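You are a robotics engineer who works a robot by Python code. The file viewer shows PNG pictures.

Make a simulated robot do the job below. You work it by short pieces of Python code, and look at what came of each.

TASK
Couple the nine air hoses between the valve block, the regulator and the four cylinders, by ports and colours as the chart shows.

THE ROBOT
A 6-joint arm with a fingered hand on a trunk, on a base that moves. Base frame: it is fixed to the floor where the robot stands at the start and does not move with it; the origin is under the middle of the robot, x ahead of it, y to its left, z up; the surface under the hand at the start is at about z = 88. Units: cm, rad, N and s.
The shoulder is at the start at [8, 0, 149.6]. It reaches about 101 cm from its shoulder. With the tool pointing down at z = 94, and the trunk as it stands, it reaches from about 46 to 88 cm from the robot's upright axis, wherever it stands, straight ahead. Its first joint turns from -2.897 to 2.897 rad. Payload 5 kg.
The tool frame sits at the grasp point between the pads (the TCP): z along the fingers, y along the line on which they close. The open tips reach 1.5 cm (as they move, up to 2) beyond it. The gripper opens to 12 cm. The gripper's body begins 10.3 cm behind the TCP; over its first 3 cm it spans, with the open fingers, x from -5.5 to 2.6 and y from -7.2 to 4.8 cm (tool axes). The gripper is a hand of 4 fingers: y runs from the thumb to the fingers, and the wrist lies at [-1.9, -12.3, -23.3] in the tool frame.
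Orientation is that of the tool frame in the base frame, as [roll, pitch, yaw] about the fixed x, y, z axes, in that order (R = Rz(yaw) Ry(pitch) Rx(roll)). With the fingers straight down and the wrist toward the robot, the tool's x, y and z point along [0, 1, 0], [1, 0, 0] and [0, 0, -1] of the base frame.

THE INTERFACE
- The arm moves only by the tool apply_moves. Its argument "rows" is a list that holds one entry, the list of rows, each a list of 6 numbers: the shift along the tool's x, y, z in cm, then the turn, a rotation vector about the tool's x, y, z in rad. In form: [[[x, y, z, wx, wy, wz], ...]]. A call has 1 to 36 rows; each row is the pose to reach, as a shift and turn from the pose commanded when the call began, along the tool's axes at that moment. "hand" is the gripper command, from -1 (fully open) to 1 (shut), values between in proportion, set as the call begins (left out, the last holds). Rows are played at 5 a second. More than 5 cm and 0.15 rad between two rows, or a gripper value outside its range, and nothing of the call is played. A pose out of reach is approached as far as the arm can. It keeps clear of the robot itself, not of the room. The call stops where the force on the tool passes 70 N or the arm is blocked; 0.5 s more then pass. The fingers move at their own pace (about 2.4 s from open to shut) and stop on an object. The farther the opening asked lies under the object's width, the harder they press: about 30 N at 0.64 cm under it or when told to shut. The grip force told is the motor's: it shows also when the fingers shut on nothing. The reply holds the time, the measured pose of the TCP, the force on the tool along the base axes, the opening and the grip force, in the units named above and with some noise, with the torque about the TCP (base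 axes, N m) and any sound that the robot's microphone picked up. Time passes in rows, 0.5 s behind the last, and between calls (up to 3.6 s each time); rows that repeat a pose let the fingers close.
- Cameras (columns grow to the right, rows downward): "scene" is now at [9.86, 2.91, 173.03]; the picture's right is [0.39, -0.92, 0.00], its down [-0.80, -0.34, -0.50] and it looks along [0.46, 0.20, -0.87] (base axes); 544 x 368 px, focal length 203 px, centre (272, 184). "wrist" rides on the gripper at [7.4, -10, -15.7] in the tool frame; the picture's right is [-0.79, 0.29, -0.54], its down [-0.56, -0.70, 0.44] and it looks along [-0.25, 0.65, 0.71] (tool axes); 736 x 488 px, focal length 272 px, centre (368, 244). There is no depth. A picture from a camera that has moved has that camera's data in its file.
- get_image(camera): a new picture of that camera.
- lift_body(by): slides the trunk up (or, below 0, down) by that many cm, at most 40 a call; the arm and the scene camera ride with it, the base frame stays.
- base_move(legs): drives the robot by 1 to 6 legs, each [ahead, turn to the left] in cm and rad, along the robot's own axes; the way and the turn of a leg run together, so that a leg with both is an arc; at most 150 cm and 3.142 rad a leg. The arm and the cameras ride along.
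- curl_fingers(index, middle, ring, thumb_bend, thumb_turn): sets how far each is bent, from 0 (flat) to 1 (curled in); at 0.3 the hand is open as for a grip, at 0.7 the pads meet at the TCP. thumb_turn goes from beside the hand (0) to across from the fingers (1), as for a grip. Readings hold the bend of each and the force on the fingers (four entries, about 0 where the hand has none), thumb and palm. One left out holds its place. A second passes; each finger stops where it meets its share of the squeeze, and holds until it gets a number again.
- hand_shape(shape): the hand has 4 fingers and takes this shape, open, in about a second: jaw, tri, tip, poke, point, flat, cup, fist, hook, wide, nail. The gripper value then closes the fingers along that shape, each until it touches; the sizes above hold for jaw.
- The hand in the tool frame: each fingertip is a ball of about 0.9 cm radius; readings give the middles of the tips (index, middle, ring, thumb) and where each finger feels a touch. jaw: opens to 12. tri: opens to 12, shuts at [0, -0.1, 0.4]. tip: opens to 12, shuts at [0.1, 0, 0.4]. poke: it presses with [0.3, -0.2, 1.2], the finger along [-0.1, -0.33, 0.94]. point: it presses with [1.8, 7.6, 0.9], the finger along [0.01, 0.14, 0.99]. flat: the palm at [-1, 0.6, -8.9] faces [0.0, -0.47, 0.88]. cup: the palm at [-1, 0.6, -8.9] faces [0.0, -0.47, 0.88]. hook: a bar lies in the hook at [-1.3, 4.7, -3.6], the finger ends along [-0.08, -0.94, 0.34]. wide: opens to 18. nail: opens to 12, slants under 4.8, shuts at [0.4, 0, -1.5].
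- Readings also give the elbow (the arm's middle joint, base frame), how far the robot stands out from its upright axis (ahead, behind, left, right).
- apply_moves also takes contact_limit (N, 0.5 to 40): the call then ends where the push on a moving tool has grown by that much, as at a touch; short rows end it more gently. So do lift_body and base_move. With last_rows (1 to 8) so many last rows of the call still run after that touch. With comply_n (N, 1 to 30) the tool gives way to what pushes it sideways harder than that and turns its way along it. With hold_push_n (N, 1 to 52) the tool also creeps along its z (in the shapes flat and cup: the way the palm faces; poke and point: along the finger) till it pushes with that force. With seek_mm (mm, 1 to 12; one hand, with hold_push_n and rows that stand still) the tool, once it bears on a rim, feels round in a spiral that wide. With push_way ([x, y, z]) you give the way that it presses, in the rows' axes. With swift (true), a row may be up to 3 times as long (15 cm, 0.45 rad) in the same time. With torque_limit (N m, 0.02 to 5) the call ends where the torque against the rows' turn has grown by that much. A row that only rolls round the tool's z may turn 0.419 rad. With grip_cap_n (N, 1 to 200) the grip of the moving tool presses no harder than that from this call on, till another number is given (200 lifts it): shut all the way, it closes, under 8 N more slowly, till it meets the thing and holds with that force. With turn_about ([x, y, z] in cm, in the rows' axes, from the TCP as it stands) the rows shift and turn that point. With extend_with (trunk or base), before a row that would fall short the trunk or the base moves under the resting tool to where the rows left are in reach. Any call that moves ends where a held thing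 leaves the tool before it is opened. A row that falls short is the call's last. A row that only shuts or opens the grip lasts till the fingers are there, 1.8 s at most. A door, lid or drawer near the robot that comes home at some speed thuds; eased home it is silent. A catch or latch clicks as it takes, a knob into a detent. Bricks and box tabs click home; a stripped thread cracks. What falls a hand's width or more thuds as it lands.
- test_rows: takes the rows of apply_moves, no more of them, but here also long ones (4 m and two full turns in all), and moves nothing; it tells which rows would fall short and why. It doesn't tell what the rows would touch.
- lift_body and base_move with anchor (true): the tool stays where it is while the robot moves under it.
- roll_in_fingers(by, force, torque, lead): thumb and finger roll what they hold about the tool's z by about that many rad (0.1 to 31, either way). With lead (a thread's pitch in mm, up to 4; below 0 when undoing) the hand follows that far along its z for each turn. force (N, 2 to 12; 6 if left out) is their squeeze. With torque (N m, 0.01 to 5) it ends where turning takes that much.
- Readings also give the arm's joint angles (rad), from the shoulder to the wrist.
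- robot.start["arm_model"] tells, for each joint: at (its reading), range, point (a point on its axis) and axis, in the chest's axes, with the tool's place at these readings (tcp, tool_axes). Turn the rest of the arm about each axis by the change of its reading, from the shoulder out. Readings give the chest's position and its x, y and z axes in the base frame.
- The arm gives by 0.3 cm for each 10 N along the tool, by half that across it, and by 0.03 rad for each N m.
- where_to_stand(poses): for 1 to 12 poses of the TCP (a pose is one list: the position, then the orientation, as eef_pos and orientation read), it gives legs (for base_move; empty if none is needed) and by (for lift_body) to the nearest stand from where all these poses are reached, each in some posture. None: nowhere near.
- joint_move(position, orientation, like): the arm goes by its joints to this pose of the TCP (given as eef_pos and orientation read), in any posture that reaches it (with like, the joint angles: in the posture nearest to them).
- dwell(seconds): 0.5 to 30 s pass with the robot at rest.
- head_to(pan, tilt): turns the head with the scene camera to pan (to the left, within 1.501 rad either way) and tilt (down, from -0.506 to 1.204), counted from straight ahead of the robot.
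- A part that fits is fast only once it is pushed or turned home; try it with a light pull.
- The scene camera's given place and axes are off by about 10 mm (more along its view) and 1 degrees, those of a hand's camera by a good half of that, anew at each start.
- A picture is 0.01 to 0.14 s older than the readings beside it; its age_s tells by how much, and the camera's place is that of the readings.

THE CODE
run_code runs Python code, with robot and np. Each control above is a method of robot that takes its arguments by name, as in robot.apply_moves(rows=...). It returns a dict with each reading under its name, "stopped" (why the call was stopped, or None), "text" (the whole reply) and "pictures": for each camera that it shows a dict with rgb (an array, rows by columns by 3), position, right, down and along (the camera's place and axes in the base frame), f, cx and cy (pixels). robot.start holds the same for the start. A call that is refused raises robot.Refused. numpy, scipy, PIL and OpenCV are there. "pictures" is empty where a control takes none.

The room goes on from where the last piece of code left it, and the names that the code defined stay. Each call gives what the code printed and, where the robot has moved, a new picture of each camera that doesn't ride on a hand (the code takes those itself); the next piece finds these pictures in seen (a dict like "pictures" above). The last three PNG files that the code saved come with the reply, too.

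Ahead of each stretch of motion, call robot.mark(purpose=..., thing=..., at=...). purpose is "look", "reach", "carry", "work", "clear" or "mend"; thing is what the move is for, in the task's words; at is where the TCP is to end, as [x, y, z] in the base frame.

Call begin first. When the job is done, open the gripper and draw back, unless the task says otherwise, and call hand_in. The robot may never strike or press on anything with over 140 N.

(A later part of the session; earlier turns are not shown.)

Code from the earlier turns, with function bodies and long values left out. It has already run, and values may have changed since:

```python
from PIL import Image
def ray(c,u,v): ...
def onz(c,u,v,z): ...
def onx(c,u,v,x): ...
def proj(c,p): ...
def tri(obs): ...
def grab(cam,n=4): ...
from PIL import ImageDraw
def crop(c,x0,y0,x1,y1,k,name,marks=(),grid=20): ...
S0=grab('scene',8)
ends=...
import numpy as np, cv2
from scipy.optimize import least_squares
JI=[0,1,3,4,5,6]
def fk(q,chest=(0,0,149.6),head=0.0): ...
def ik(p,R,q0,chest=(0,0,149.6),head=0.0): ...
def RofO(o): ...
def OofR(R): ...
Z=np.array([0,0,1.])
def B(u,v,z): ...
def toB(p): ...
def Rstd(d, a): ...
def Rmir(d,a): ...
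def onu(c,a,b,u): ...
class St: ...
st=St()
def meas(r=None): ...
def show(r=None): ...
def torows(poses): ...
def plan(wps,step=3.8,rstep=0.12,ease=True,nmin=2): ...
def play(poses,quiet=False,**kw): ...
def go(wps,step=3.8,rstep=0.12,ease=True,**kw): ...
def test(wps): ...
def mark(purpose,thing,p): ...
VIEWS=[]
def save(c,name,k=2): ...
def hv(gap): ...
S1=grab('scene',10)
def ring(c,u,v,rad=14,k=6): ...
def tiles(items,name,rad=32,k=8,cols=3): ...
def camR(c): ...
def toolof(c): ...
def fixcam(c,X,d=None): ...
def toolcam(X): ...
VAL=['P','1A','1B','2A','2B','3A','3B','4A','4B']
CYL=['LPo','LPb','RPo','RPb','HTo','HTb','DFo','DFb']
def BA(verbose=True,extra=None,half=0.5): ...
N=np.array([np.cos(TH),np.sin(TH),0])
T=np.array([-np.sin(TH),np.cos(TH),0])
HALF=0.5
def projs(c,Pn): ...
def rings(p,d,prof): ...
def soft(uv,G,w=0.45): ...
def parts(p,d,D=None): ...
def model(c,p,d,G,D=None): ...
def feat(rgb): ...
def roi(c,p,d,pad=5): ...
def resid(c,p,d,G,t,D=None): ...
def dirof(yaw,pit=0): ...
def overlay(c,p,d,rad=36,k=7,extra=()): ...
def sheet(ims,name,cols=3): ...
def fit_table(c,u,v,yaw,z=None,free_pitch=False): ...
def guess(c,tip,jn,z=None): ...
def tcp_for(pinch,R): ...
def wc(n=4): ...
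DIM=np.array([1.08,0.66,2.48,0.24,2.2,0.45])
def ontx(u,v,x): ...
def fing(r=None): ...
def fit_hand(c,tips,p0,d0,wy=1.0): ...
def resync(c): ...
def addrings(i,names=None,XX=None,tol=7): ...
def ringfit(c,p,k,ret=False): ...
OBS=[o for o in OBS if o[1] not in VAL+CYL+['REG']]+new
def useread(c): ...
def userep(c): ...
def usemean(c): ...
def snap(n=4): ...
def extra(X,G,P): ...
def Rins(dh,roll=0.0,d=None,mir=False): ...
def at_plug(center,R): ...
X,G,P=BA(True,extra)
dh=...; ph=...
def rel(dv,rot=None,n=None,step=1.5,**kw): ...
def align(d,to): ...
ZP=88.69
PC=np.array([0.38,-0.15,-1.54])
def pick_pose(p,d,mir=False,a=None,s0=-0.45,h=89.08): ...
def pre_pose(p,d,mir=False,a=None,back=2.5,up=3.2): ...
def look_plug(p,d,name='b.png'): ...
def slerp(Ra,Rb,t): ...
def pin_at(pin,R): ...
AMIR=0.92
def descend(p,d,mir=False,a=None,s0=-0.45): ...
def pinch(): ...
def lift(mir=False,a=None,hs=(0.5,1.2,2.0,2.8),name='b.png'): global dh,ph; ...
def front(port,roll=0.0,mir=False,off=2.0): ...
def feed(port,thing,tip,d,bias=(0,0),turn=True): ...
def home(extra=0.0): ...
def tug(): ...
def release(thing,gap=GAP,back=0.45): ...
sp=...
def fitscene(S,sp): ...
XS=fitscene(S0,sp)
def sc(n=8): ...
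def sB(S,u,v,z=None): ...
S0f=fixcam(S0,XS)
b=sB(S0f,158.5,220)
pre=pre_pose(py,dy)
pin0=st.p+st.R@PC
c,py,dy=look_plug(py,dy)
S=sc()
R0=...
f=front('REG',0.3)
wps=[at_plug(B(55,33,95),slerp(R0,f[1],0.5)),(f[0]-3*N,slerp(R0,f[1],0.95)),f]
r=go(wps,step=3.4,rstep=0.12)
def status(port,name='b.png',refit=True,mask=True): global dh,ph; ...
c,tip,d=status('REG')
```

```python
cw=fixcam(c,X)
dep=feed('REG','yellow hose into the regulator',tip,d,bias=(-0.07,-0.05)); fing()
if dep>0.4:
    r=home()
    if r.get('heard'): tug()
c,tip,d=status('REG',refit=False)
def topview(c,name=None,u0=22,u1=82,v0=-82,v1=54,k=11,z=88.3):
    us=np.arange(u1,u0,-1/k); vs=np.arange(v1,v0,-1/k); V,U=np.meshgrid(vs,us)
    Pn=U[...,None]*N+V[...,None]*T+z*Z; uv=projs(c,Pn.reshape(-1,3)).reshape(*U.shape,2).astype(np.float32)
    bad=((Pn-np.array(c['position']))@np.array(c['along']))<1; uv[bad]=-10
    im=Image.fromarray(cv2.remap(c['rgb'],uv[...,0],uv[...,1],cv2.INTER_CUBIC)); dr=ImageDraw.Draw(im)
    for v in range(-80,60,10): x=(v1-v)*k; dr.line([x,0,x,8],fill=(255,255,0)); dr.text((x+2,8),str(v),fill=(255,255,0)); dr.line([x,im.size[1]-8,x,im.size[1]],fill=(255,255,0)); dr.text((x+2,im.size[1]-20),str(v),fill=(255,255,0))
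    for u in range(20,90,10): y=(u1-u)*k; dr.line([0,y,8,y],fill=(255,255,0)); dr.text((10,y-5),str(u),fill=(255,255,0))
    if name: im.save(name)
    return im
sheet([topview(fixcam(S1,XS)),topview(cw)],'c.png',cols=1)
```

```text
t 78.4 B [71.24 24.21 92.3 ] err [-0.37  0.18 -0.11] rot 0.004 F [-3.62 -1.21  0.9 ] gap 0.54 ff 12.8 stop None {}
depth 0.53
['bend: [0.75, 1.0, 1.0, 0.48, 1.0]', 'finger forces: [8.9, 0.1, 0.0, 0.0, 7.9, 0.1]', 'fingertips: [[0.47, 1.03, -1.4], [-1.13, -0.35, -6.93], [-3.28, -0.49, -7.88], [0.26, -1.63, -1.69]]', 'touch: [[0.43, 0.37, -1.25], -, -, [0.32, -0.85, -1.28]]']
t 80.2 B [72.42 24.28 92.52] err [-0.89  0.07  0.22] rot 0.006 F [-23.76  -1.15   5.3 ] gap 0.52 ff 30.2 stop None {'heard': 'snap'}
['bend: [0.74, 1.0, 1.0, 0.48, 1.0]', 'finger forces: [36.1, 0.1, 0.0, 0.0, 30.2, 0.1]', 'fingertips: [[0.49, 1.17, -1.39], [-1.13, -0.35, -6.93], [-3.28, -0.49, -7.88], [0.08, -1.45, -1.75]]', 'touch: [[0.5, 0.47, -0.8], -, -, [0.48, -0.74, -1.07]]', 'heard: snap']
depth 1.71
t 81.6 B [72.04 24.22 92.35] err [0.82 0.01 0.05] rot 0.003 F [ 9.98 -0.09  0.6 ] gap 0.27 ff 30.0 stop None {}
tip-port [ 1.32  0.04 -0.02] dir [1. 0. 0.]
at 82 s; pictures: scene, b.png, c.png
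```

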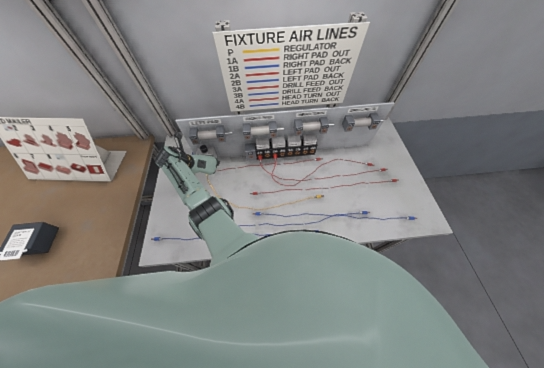

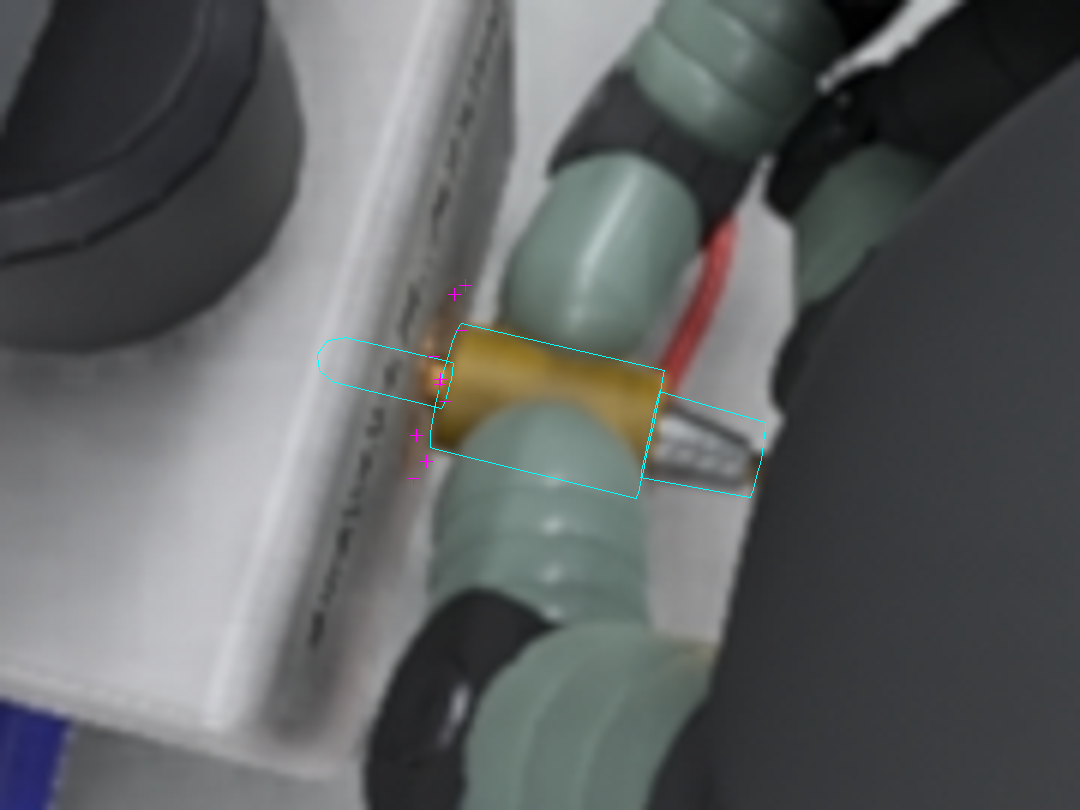

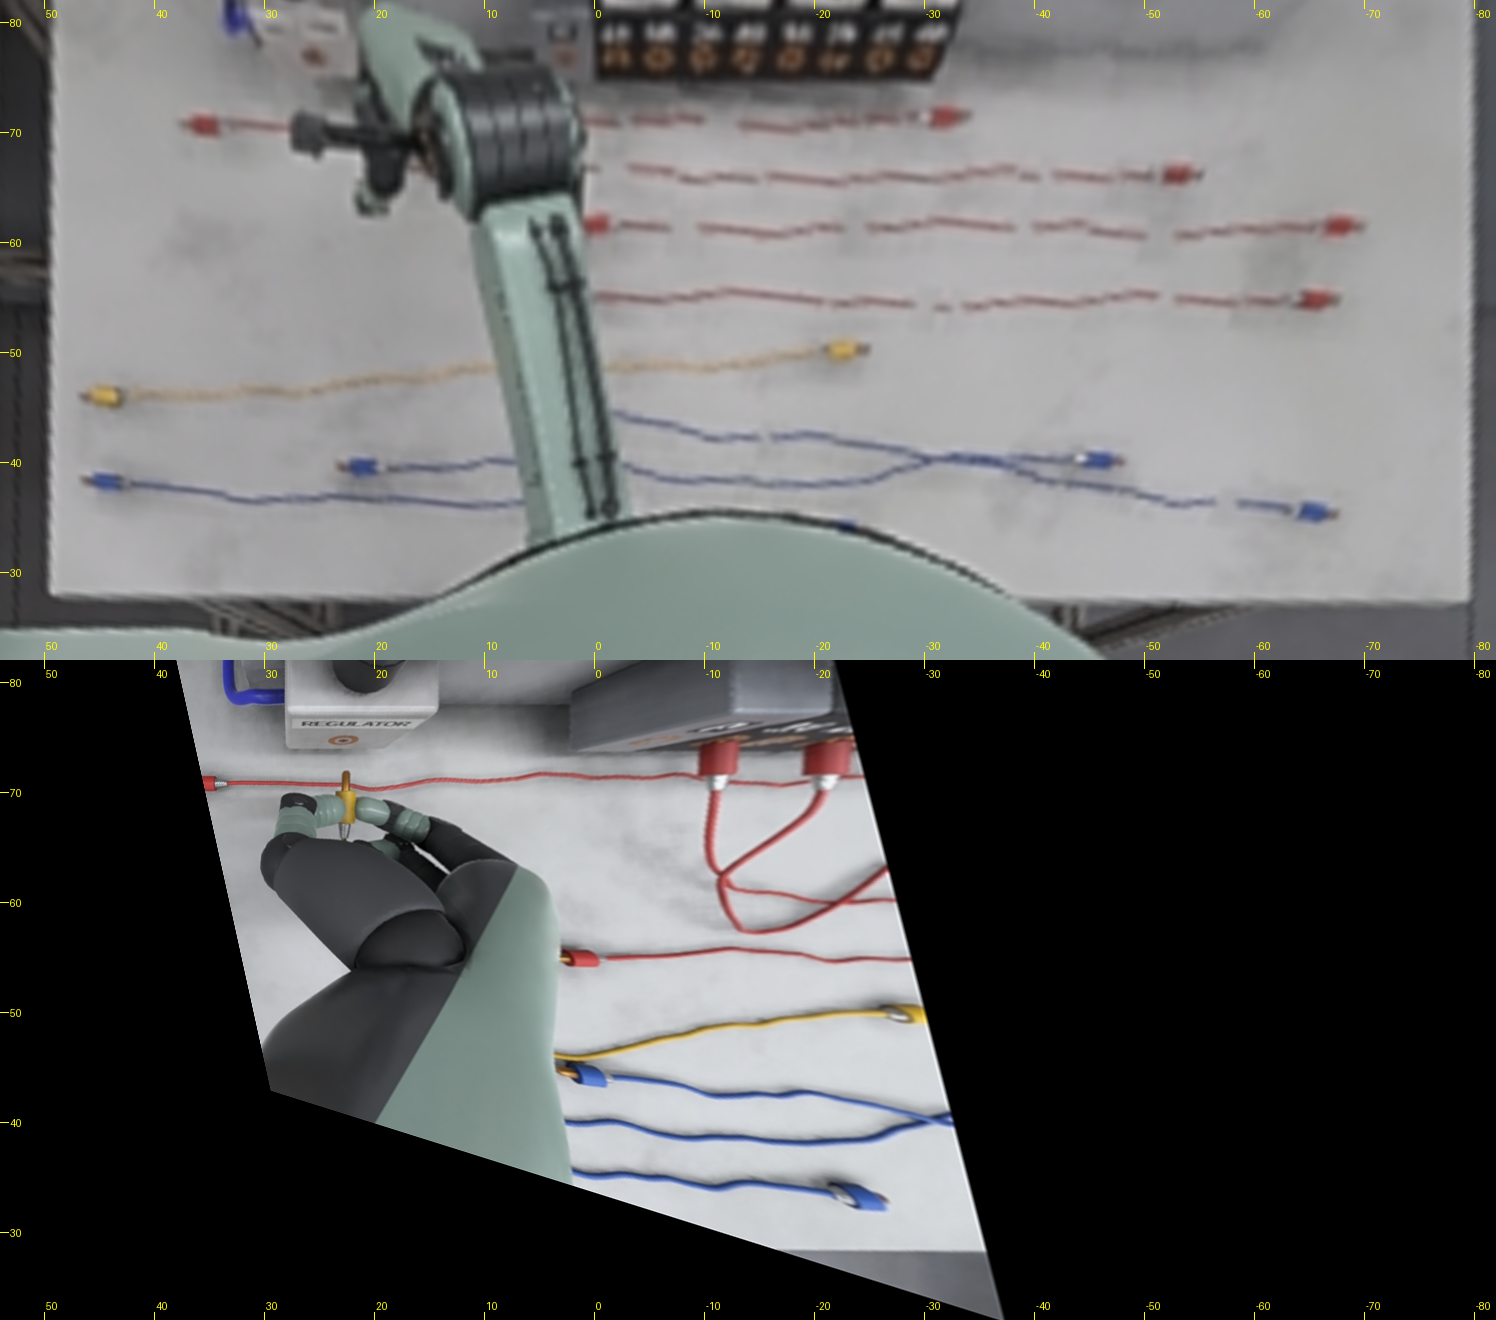

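```python
release('yellow hose at the regulator')
S=sc(); topview(S,'c.png')
def blob(S,u,v,col,rad=3.2):
    """plug centre on the bench from the scene picture"""
    uv=projs(S,[B(u,v,ZP)])[0]; x0,y0=int(uv[0])-9,int(uv[1])-7
    a=S['rgb'][y0:y0+15,x0:x0+19].astype(np.float32)
    m={'r':a[...,0]-a[...,1],'b':a[...,2]-a[...,0],'y':a[...,0]-a[...,2]}[col]
    m=cv2.GaussianBlur(np.clip(m,0,None),(0,0),1.0); j,i=np.unravel_index(m.argmax(),m.shape); w=np.clip(m-0.6*m.max(),0,None)
    ys,xs=np.mgrid[:15,:19]; w=w*(np.hypot(xs-i,ys-j)<4.5)
    return sB(S,x0+(w*xs).sum()/w.sum(),y0+(w*ys).sum()/w.sum())
b=blob(S,50,-27,'y'); print(b)
pyR=B(*b); dyR=dirof(-1.53)
pre=pre_pose(pyR,dyR,True,back=2.0,up=3.5); R0=st.R; pin0=st.p+st.R@PC
wps=[pin_at(pin0-2*N+3*Z,R0),pin_at(B(57,5,103),slerp(R0,pre[1],0.5)),pre]
def jpath(wps,n=8,chest=None):
    ps=plan(wps); q=np.array(st.r['joint angles']); ch=st.r['chest position'] if chest is None else chest; hd=st.r['robot x, y, heading'][2]
    for i,(p,R) in enumerate(ps):
        q,e=ik(p,R,q,ch,hd)
        if i%max(1,len(ps)//n)==0 or i==len(ps)-1 or e>0.2:
            pts=fk(q,ch,hd)[2]; print(i,q[JI],round(e,1),'elbow',toB(pts[3]).round(0),'wrist',toB(pts[5]).round(0),'cam',toB(p+R@[7.7,-10.8,-16.6]).round(0))
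test(wps); jpath(wps)
dm=np.array([-np.cos(AMIR),0,np.sin(AMIR)]); Rm=Rins(dm,-0.42,mir=True); print(ik(P['P']-N-Rm@PC,Rm,[-.3,.3,0,1.5,.5,-1,-2]))
print(projs(toolcam(X),[np.array([0.1,-0.2,-1.2])+s*dm for s in (-2.2,-1.1,0,1.1,2.5)]))
```

```text
gap 2.8
[ 50.12 -27.37  88.69]
every row is in reach
fingertips at the last pose, as now bent (base frame): [[57.9, 3.5, 92.5], [54.1, 4.4, 96.5], [54.2, 3.9, 98.9], [53.8, 1.0, 92.7]]
0 [-1.1   0.68  0.87 -0.57 -1.48  2.53] 0.0 elbow [ 31.  12. 120.] wrist [ 59.  31. 115.] cam [ 70.  29. 114.]
2 [-1.12  0.6   1.11 -0.59 -1.65  2.33] 0.0 elbow [ 28.  11. 118.] wrist [ 56.  31. 119.] cam [ 68.  30. 117.]
4 [-1.12  0.52  1.3  -0.66 -1.78  2.02] 0.0 elbow [ 26.  10. 116.] wrist [ 54.  30. 121.] cam [ 65.  30. 118.]
6 [-1.1   0.43  1.49 -0.74 -1.85  1.7 ] 0.0 elbow [ 24.   8. 114.] wrist [ 52.  27. 122.] cam [ 62.  28. 118.]
8 [-1.05  0.34  1.65 -0.81 -1.87  1.37] 0.0 elbow [ 22.   5. 113.] wrist [ 49.  23. 123.] cam [ 59.  25. 117.]
10 [-1.    0.25  1.77 -0.87 -1.83  1.06] 0.0 elbow [ 19.   3. 111.] wrist [ 47.  18. 122.] cam [ 56.  22. 115.]
12 [-0.94  0.15  1.86 -0.9  -1.74  0.78] 0.0 elbow [ 16.   1. 110.] wrist [ 45.  14. 121.] cam [ 53.  18. 113.]
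14 [-0.85  0.05  1.92 -0.9  -1.59  0.53] 0.0 elbow [ 13.  -2. 109.] wrist [ 43.   9. 119.] cam [ 49.  13. 109.]
16 [-0.71 -0.06  1.95 -0.87 -1.38  0.29] 0.0 elbow [  8.  -3. 109.] wrist [ 41.   4. 116.] cam [ 45.   6. 105.]
18 [-0.53 -0.14  1.92 -0.82 -1.11  0.03] 0.0 elbow [  5.  -4. 109.] wrist [ 39.  -3. 112.] cam [ 42.  -1. 100.]
20 [-0.35 -0.18  1.85 -0.75 -0.86 -0.22] 0.0 elbow [  4.  -3. 109.] wrist [ 38.  -8. 108.] cam [39. -8. 97.]
21 [-0.31 -0.18  1.83 -0.73 -0.81 -0.28] 0.0 elbow [  4.  -3. 109.] wrist [ 37. -10. 108.] cam [39. -9. 96.]
(array([-0.53,  0.28,  0.  ,  1.43,  0.41, -0.99, -2.13]), np.float64(1.2934198710429467e-13))
[[373.6  279.33]
 [373.92 290.31]
 [374.2  300.26]
 [374.47 309.32]
 [374.77 319.74]]
at 83 s; pictures: scene, c.png
```

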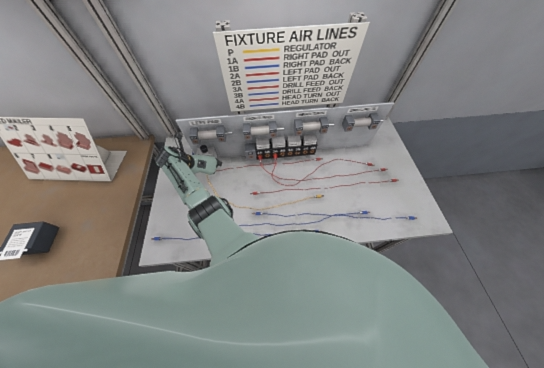

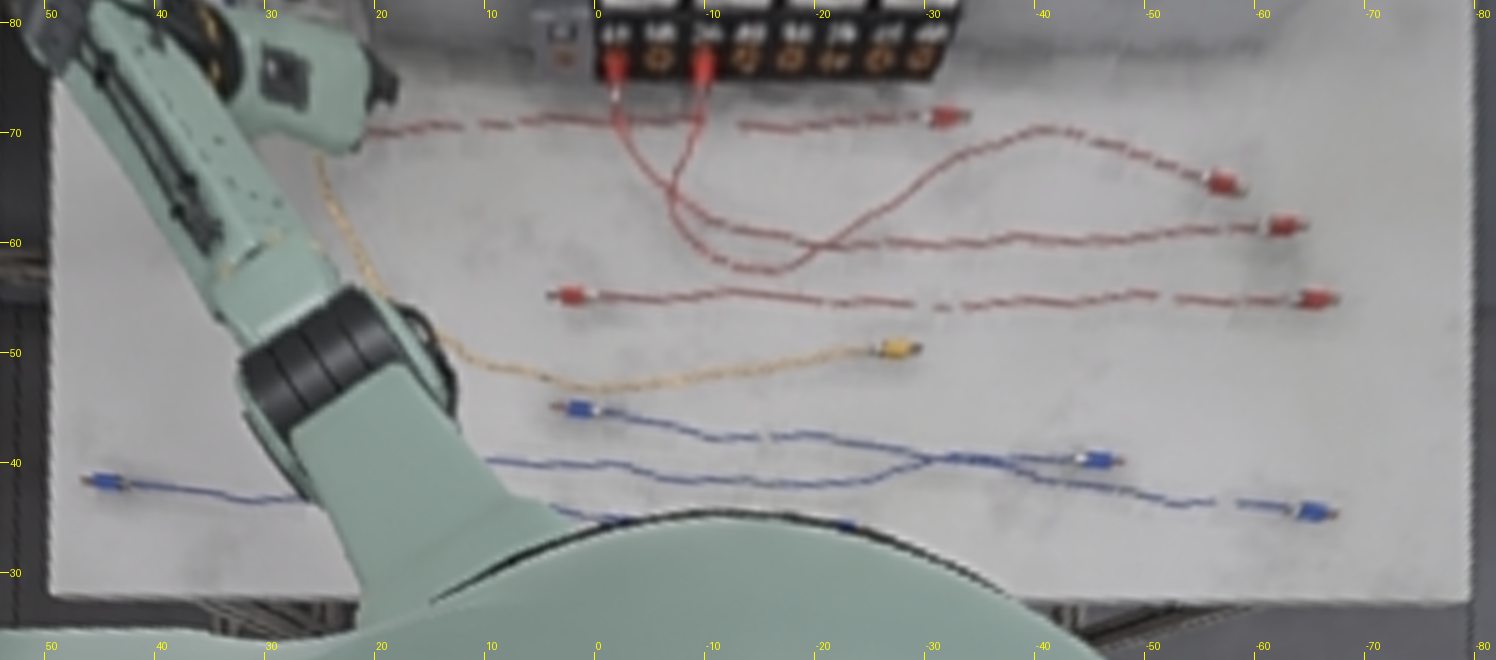

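```python
mark('reach','right end of the yellow hose',pick_pose(pyR,dyR,True)[0])
mid=pin_at(B(52,10,105),slerp(R0,pre[1],0.3))
r=go([wps[0],mid]); c=wc(); save(c,'c.png')
r=go([pin_at(B(50.5,-12,99),slerp(R0,pre[1],0.8)),pre])
c,pyR,dyR=look_plug(pyR,dyR); save(c,'a.png')
```

```text
t 85.3 B [ 52.01   9.85 103.42] err [ 0.03  0.12 -0.01] rot 0.009 F [ 0.3  -0.28  0.4 ] gap 2.67 ff 0.0 stop None {}
t 88.9 B [ 50.24 -25.94  91.78] err [ 0.01  0.42 -0.17] rot 0.003 F [-0.69 -0.65 -0.2 ] gap 2.67 ff 0.1 stop None {}
plug [ 50.19 -26.76  -1.51  -0.  ] cost 2.4 moved [ 0.07  0.6  -0.  ]
at 89 s; pictures: scene, c.png, b.png, a.png
```

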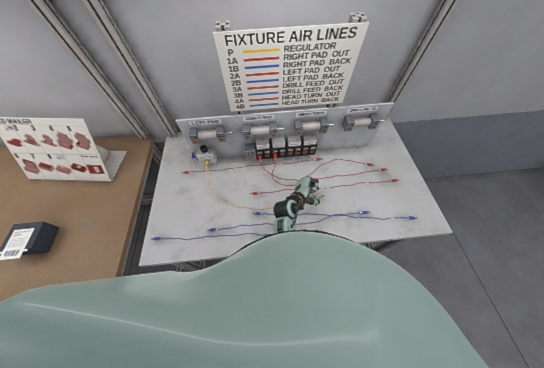

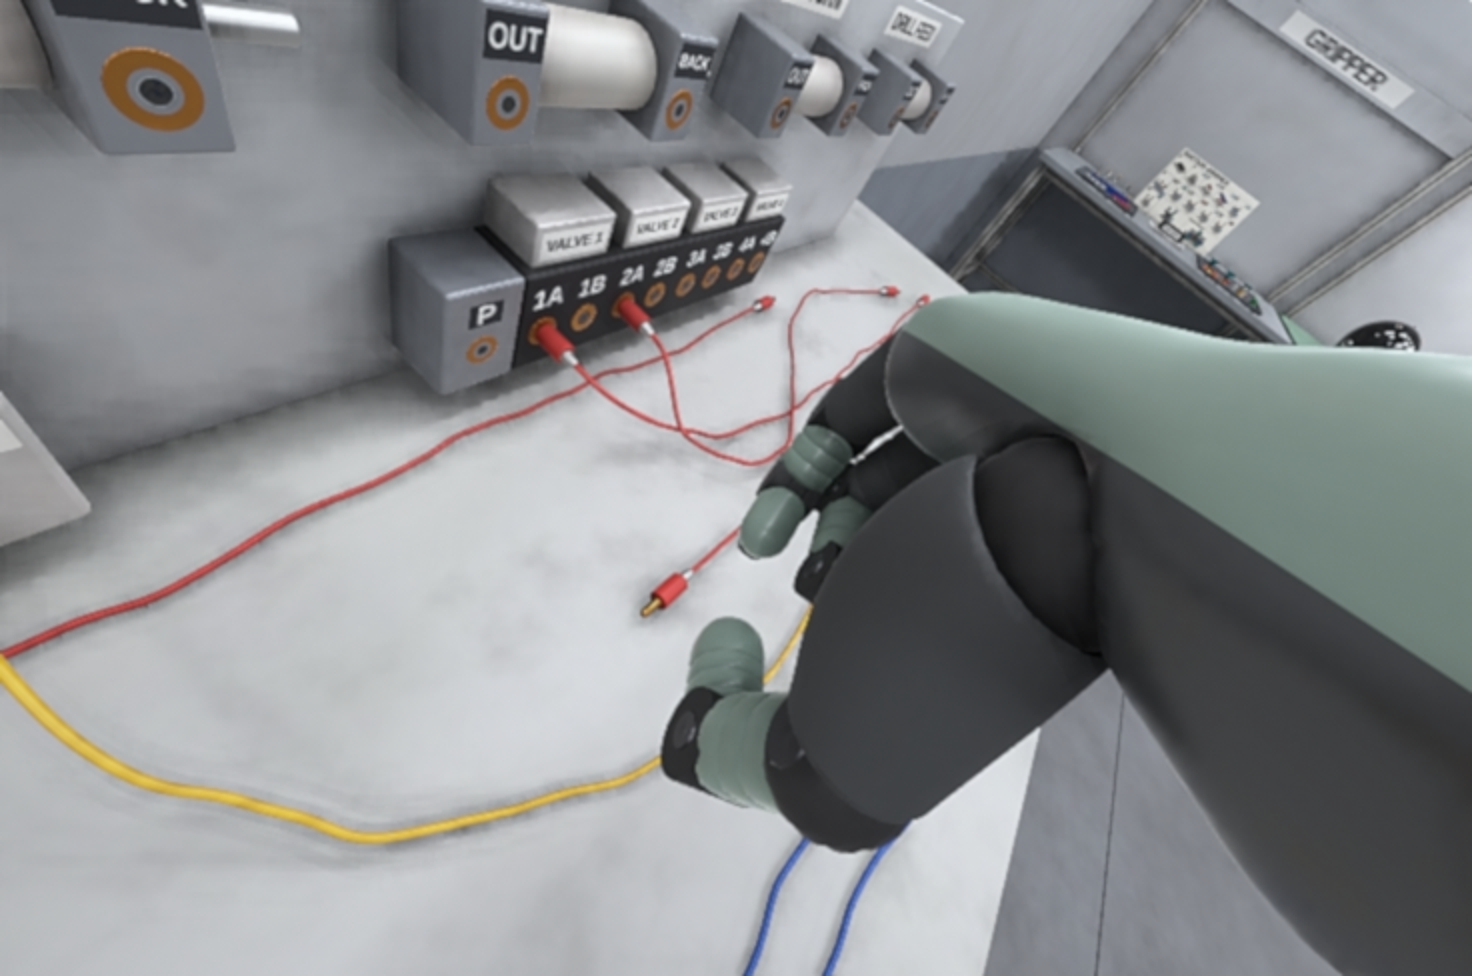

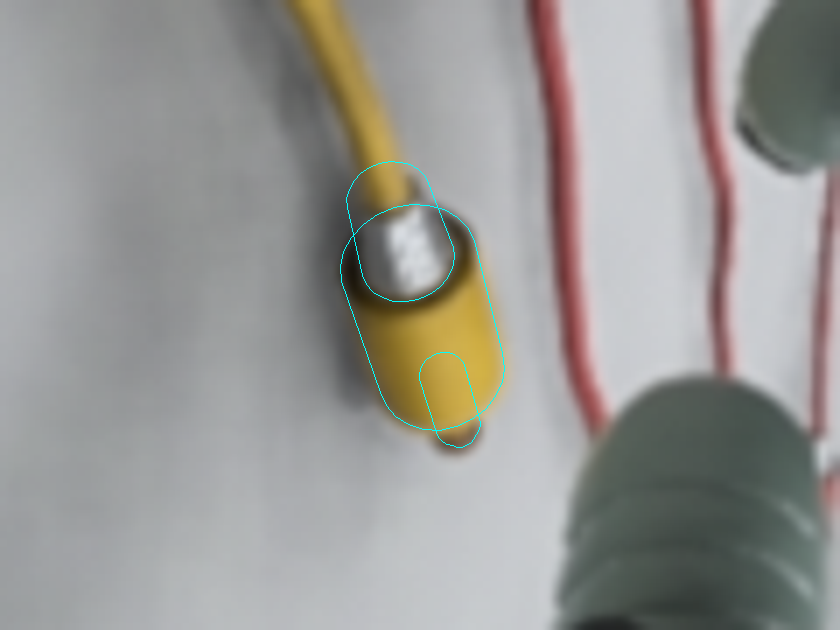

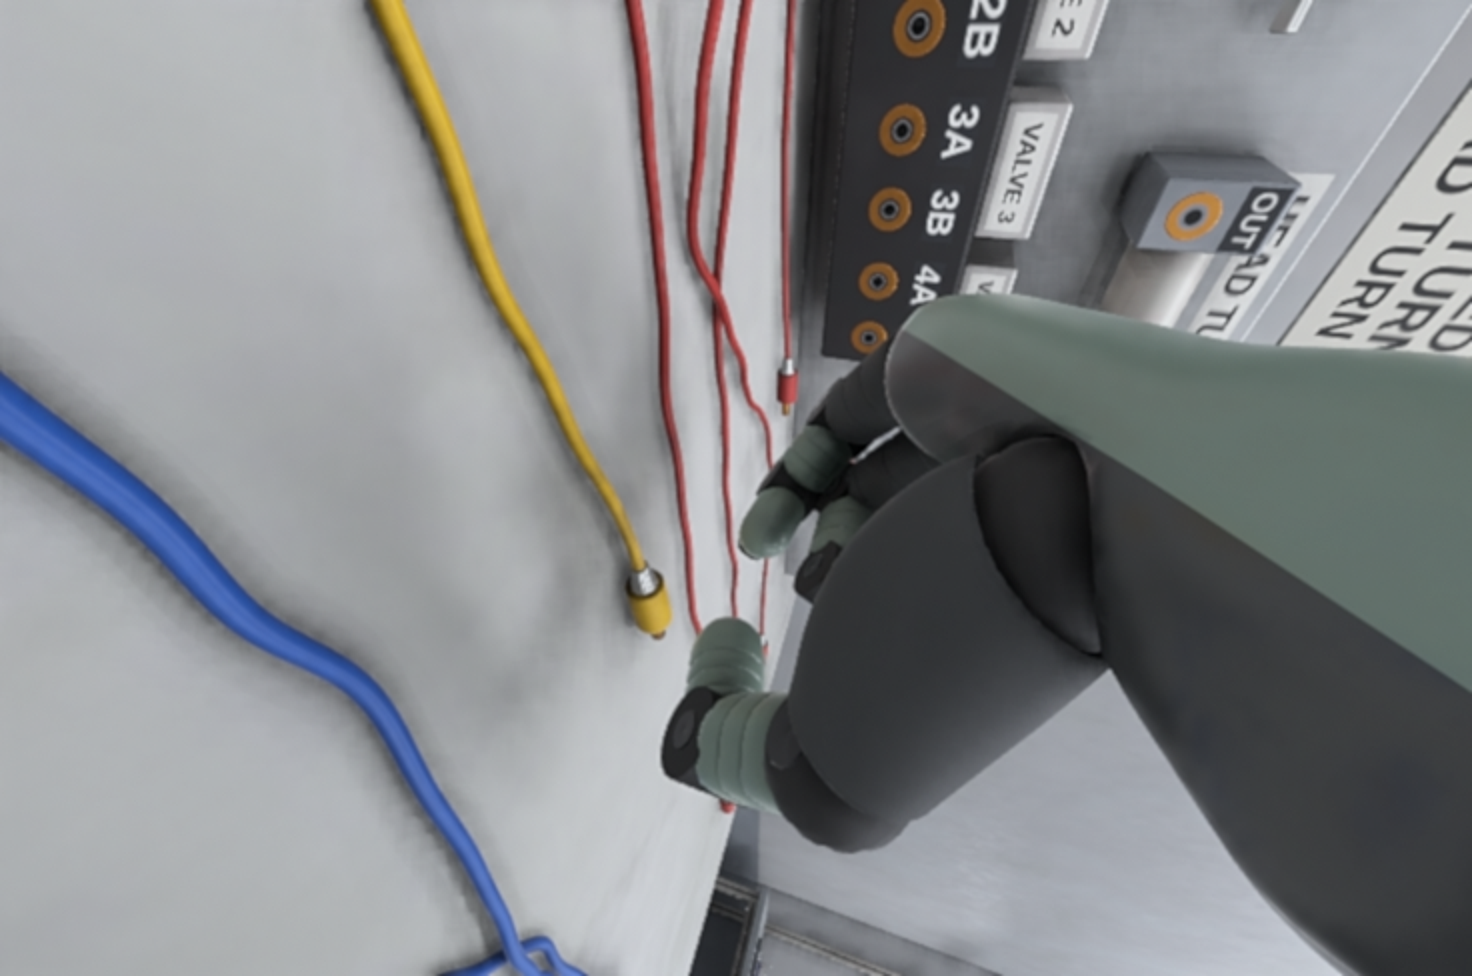

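```python
PDFb=P.pop('DFb')
for i in range(17,len(VIEWS)):
    o=addrings(i)
    if o: print(i,o)
X,G,P=BA(False,extra); P['DFb']=P['DFo']+(P['HTb']-P['HTo']); print(X.round(4).tolist(),G); print({k:toB(P[k]).round(2).tolist() for k in VAL+CYL+['REG']})
def refine(i):
    ob=[o for o in OBS if o[0]==i]
    f=lambda d:np.r_[((projs(fixcam(VIEWS[i],X,d),[P[o[1]] for o in ob])-np.array([o[2:] for o in ob]))/0.25).ravel(),d[:3]/0.07,d[3:]/0.002]
    s=least_squares(f,np.zeros(6),x_scale=[.05]*3+[.002]*3); print('dpose',toB(s.x[:3]),s.x[3:].round(4).tolist()); return fixcam(VIEWS[i],X,s.x)
cf=refine(len(VIEWS)-1)
for z in (88.6,88.69,88.8): print(z,fit_table(cf,50.2,-26.9,-1.51,z)[2:])
```

```text
22 [('P', [-1.52, -0.09]), ('1A', [-1.2, -0.01]), ('REG', [-1.77, -0.09])]
23 [('P', [-0.17, -0.49]), ('REG', [0.79, -0.25])]
24 [('P', [-0.15, 0.74])]
25 [('P', [-0.15, 0.74])]
27 [('REG', [-0.4, -0.15])]
28 [('REG', [-0.8, -1.6])]
29 [('REG', [-1.49, -1.11])]
31 [('P', [0.31, -0.06]), ('1B', [0.34, -0.13]), ('LPb', [0.59, -0.38]), ('RPo', [0.16, -0.42]), ('RPb', [0.29, -0.56])]
32 [('3A', [-1.5, -1.7]), ('3B', [-1.37, -1.25]), ('4A', [-1.17, -1.28]), ('HTo', [-0.77, -1.44])]
[0.3492, 0.1765, 1.8339, -0.0049, 0.0019, -0.0163, -0.0009] [  0.5   72.97  72.95  93.49 107.29]
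{'P': [72.96, 2.63, 93.49], '1A': [72.96, -1.82, 93.49], '1B': [72.95, -5.43, 93.49], '2A': [72.94, -9.34, 93.49], '2B': [72.94, -12.94, 93.49], '3A': [72.93, -16.85, 93.49], '3B': [72.92, -20.45, 93.49], '4A': [72.91, -24.37, 93.49], '4B': [72.9, -27.96, 93.49], 'LPo': [73.01, 25.21, 107.29], 'LPb': [72.99, 14.02, 107.29], 'RPo': [72.96, 2.72, 107.28], 'RPb': [72.93, -8.49, 107.29], 'HTo': [72.9, -19.79, 107.29], 'HTb': [72.88, -31.02, 107.29], 'DFo': [72.85, -42.35, 107.29], 'DFb': [72.82, -53.58, 107.29], 'REG': [73.01, 24.09, 93.5]}
dpose [ 0.   -0.02  0.02] [-0.0006, 0.0002, 0.0003]
88.6 (array([ 50.36, -27.18,  -1.52,   0.  ]), np.float64(2.3040804441934792))
88.69 (array([ 50.24, -26.95,  -1.51,  -0.  ]), np.float64(2.2587360259688367))
88.8 (array([ 50.08, -26.68,  -1.51,  -0.  ]), np.float64(2.834890656719888))
at 89 s; pictures: none, as the robot has not moved
```

```python
pyR,dyR,xx,co=fit_table(cf,50.2,-26.9,-1.51,88.66); pyR[2]=ZP
t,R=pick_pose(pyR,dyR,True,None,-0.5,h=88.95); st.p,st.R=meas()
ps=plan([(t+1.0*Z-0.15*dyR,R)],step=1.3,ease=False)+[(t+h*Z,R) for h in (0.7,0.45,0.25,0.1,0)]
r=play(ps,contact_limit=3); fing(); pm,Rm=meas(); print('pinch',toB(pm+Rm@PC),'moment',toB(r['moment']))
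c=wc(); save(c,'a.png'); sheet([overlay(c,pyR,dyR,rad=60,k=8)],'b.png')
```

```text
t 91.5 B [ 50.54 -28.17  88.52] err [ 0.06 -0.2   0.2 ] rot 0.006 F [ 0.34  0.84 -0.1 ] gap 2.67 ff 0.1 stop None {}
['bend: [0.71, 0.93, 0.95, 0.48, 1.0]', 'finger forces: [0.1, 0.1, 0.1, 0.1, 0.1, 0.1]', 'fingertips: [[0.41, 2.19, -1.43], [-1.22, -0.48, -5.65], [-3.27, -0.83, -6.6], [0.25, -2.37, -1.59]]']
pinch [ 50.31 -26.73  89.15] moment [-0.02 -0.01 -0.01]
at 91 s; pictures: scene, a.png, b.png
```

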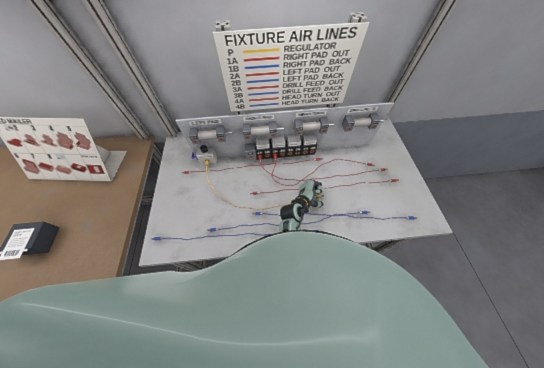

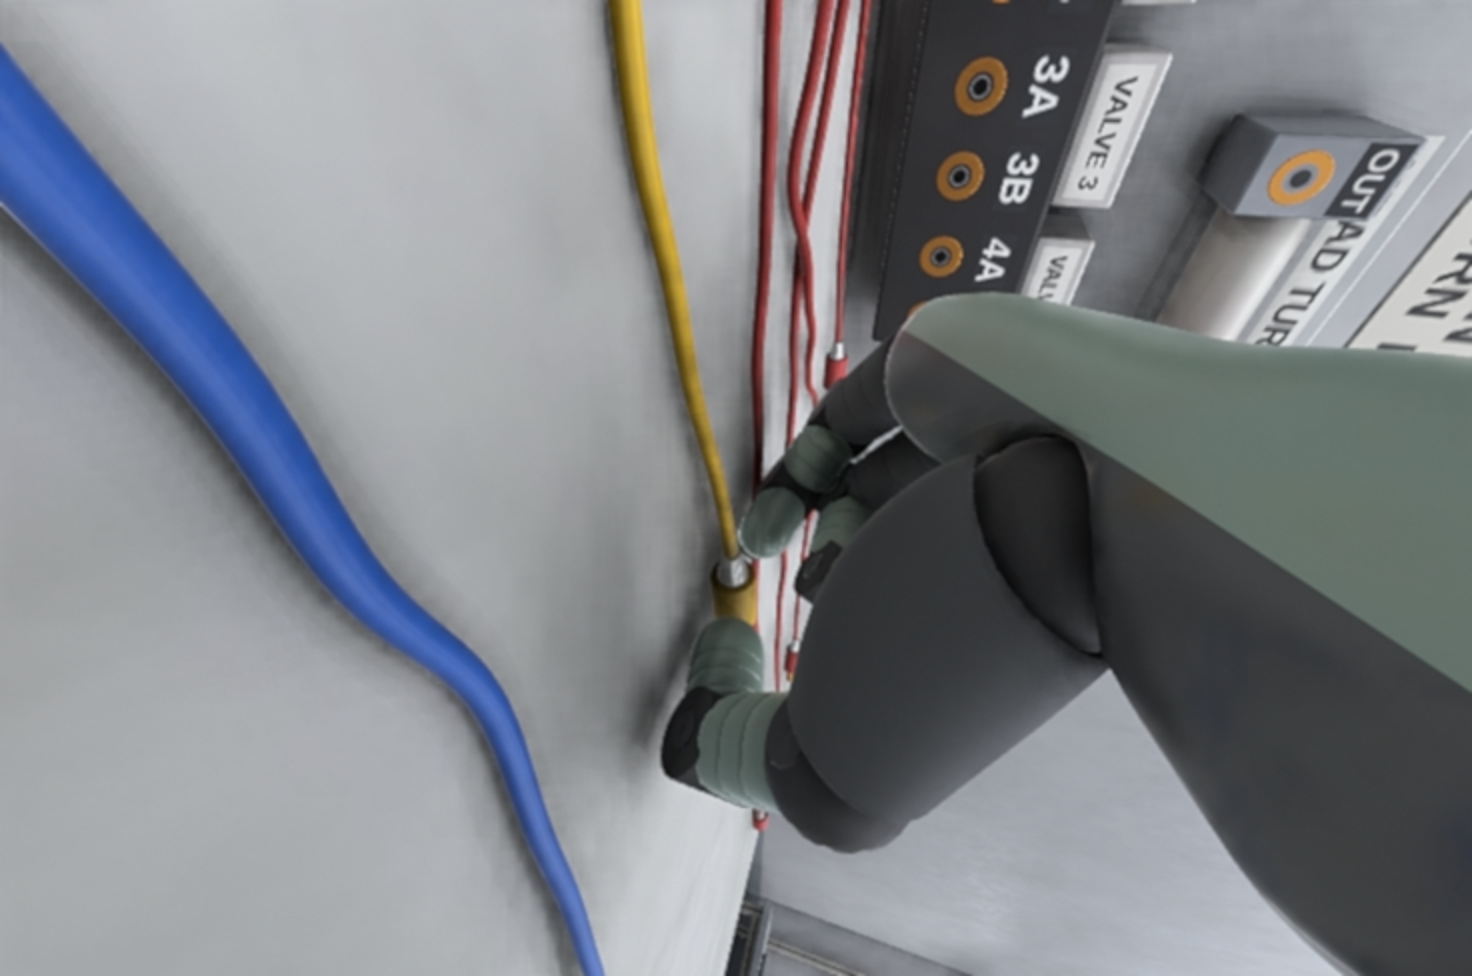

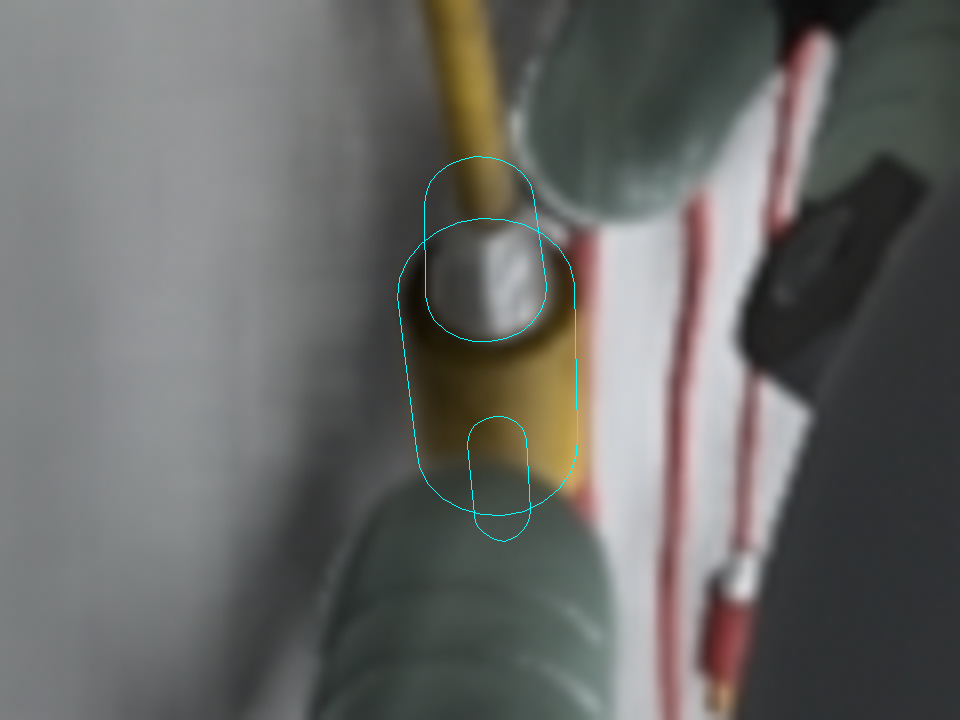

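```python
st.p,st.R=meas(); dn=[float(x) for x in st.R.T@(-Z)]
q=st.p-0.15*dyR-0.2*Z
r=play([(q,st.R)]*4,hand=1,grip_cap_n=5,hold_push_n=3,push_way=dn); fing(); pm,Rm=meas(); print('pinch',toB(pm+Rm@PC),'moment',toB(r['moment']))
c=wc(); im=overlay(c,pyR,dyR,rad=55,k=8)
mark('carry','yellow hose to port P',P['P']+0.5*N)
c=lift(True); sheet([im,Image.open('b.png')],'b.png')
```

```text
t 92.8 B [ 50.53 -28.02  88.53] err [0. 0. 0.] rot 0.000 F [ 0.43 -1.72  3.1 ] gap 0.94 ff 4.8 stop None {}
['bend: [0.74, 0.94, 0.96, 0.48, 1.0]', 'finger forces: [5.1, 0.0, 0.0, 0.0, 2.1, 0.0]', 'fingertips: [[0.52, 1.09, -1.43], [-1.22, -0.42, -5.87], [-3.34, -0.94, -6.74], [0.29, -1.69, -1.68]]', 'touch: [[0.74, 0.61, -0.84], -, -, [0.45, -0.86, -1.47]]']
pinch [ 50.3  -26.57  89.16] moment [ 0.02 -0.01 -0.03]
t 94.0 B [ 50.49 -27.85  91.06] err [-0.05  0.16 -0.27] rot 0.002 F [-0.1 -0.4  0.1] gap 0.74 ff 6.4 stop None {}
['bend: [0.74, 1.0, 1.0, 0.48, 1.0]', 'finger forces: [4.6, 0.0, 0.0, 0.1, 4.9, 0.0]', 'fingertips: [[0.55, 0.99, -1.34], [-1.07, -0.39, -6.87], [-3.32, -0.48, -7.8], [0.32, -1.61, -1.75]]', 'touch: [[0.64, 0.56, -1.12], -, -, [0.57, -0.89, -1.38]]']
hand [ 0.46 -0.26 -0.95  2.26 -0.04] 6.8 s0 -0.41
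at 94 s; pictures: scene, b.png
```

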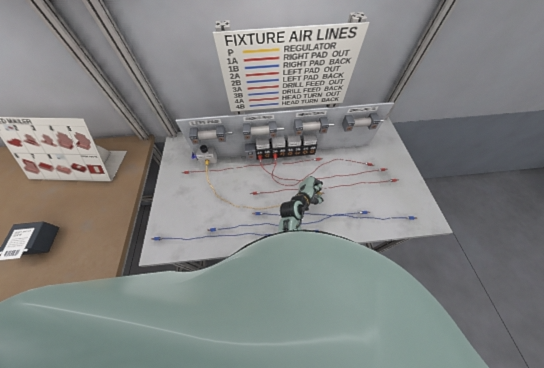

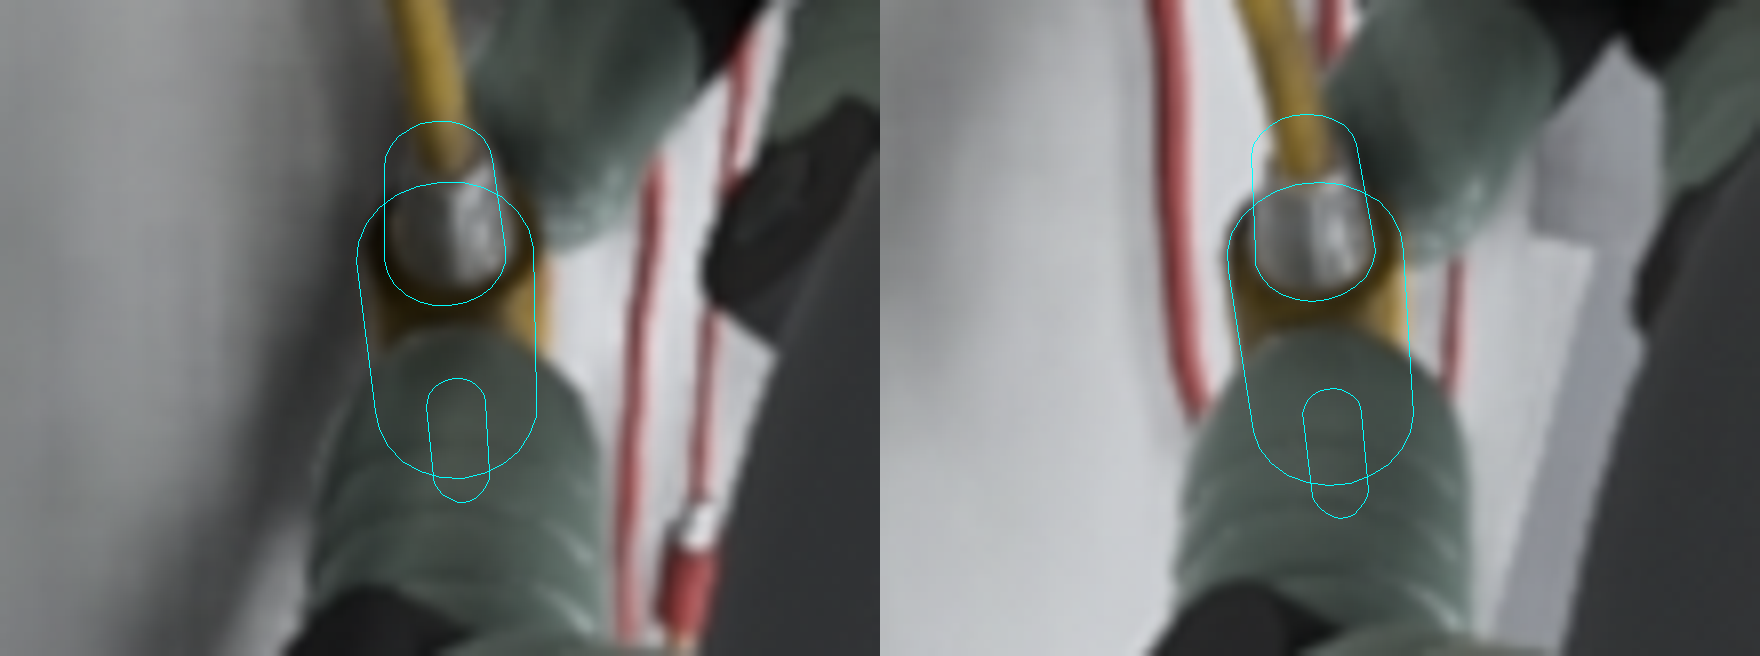

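```python
st.p,st.R=meas(); f=front('P',-0.42,True,off=2.5); R0=st.R
wps=[at_plug(B(52,-18,98),slerp(R0,f[1],0.2)),at_plug(B(58,1,98),slerp(R0,f[1],0.75)),(f[0]-3*N+0.5*Z,f[1]),f]
test(wps+[(f[0]+5*N,f[1])]); jpath(wps,6)
r=go(wps,step=3.4); fing()
c,tip,d=status('P'); save(c,'a.png')
```

```text
every row is in reach
fingertips at the last pose, as now bent (base frame): [[61.9, 38.1, 93.1], [58.9, 37.1, 98.1], [59.2, 38.1, 100.2], [63.1, 36.1, 94.6]]
0 [-0.27 -0.18  1.83 -0.66 -0.75 -0.37] 0.0 elbow [  4.  -3. 109.] wrist [ 37. -11. 108.] cam [ 38. -10.  96.]
2 [-0.36 -0.21  1.98 -0.55 -0.84 -0.57] 0.0 elbow [  2.  -3. 109.] wrist [ 36.  -8. 112.] cam [ 37.  -8. 100.]
4 [-0.46 -0.22  2.04 -0.44 -0.87 -0.77] 0.0 elbow [  2.  -4. 109.] wrist [ 36.  -5. 114.] cam [ 36.  -5. 102.]
6 [-0.56 -0.22  2.06 -0.33 -0.89 -0.96] 0.0 elbow [  2.  -4. 109.] wrist [ 36.  -2. 114.] cam [ 35.  -2. 102.]
8 [-0.64 -0.19  2.05 -0.2  -0.93 -1.16] 0.0 elbow [  3.  -4. 109.] wrist [ 37.   1. 115.] cam [ 36.  -1. 103.]
10 [-0.66 -0.12  2.02 -0.02 -0.99 -1.43] 0.0 elbow [  6.  -4. 109.] wrist [ 39.   1. 116.] cam [ 38.  -1. 104.]
12 [-0.6  -0.04  1.93  0.19 -1.07 -1.74] 0.0 elbow [  9.  -4. 109.] wrist [ 43.  -0. 116.] cam [ 42.  -3. 104.]
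14 [-0.54  0.1   1.71  0.37 -1.13 -2.05] 0.0 elbow [ 15.  -3. 110.] wrist [ 49.  -2. 114.] cam [ 48.  -5. 103.]
16 [-0.53  0.2   1.57  0.4  -1.11 -2.1 ] 0.0 elbow [ 19.  -3. 110.] wrist [ 53.  -2. 113.] cam [ 52.  -6. 102.]
t 97.8 B [69.13  2.52 93.09] err [ 0.14 -0.28 -0.04] rot 0.006 F [ 0.53 -0.06 -0.1 ] gap 0.63 ff 6.3 stop None {}
['bend: [0.74, 1.0, 1.0, 0.48, 1.0]', 'finger forces: [6.6, 0.0, 0.0, 0.0, 6.8, 0.0]', 'fingertips: [[0.55, 0.99, -1.34], [-1.07, -0.39, -6.87], [-3.32, -0.48, -7.8], [0.32, -1.61, -1.75]]', 'touch: [[0.55, 0.56, -1.16], -, -, [0.43, -0.82, -1.16]]']
hand [ 0.72 -0.26 -1.15  2.23  0.07] 9.4
no ring cannot unpack non-iterable NoneType object
tip-port [-2.66 -0.01 -0.21] dir [ 0.99  0.09 -0.08]
at 98 s; pictures: scene, b.png, a.png
```

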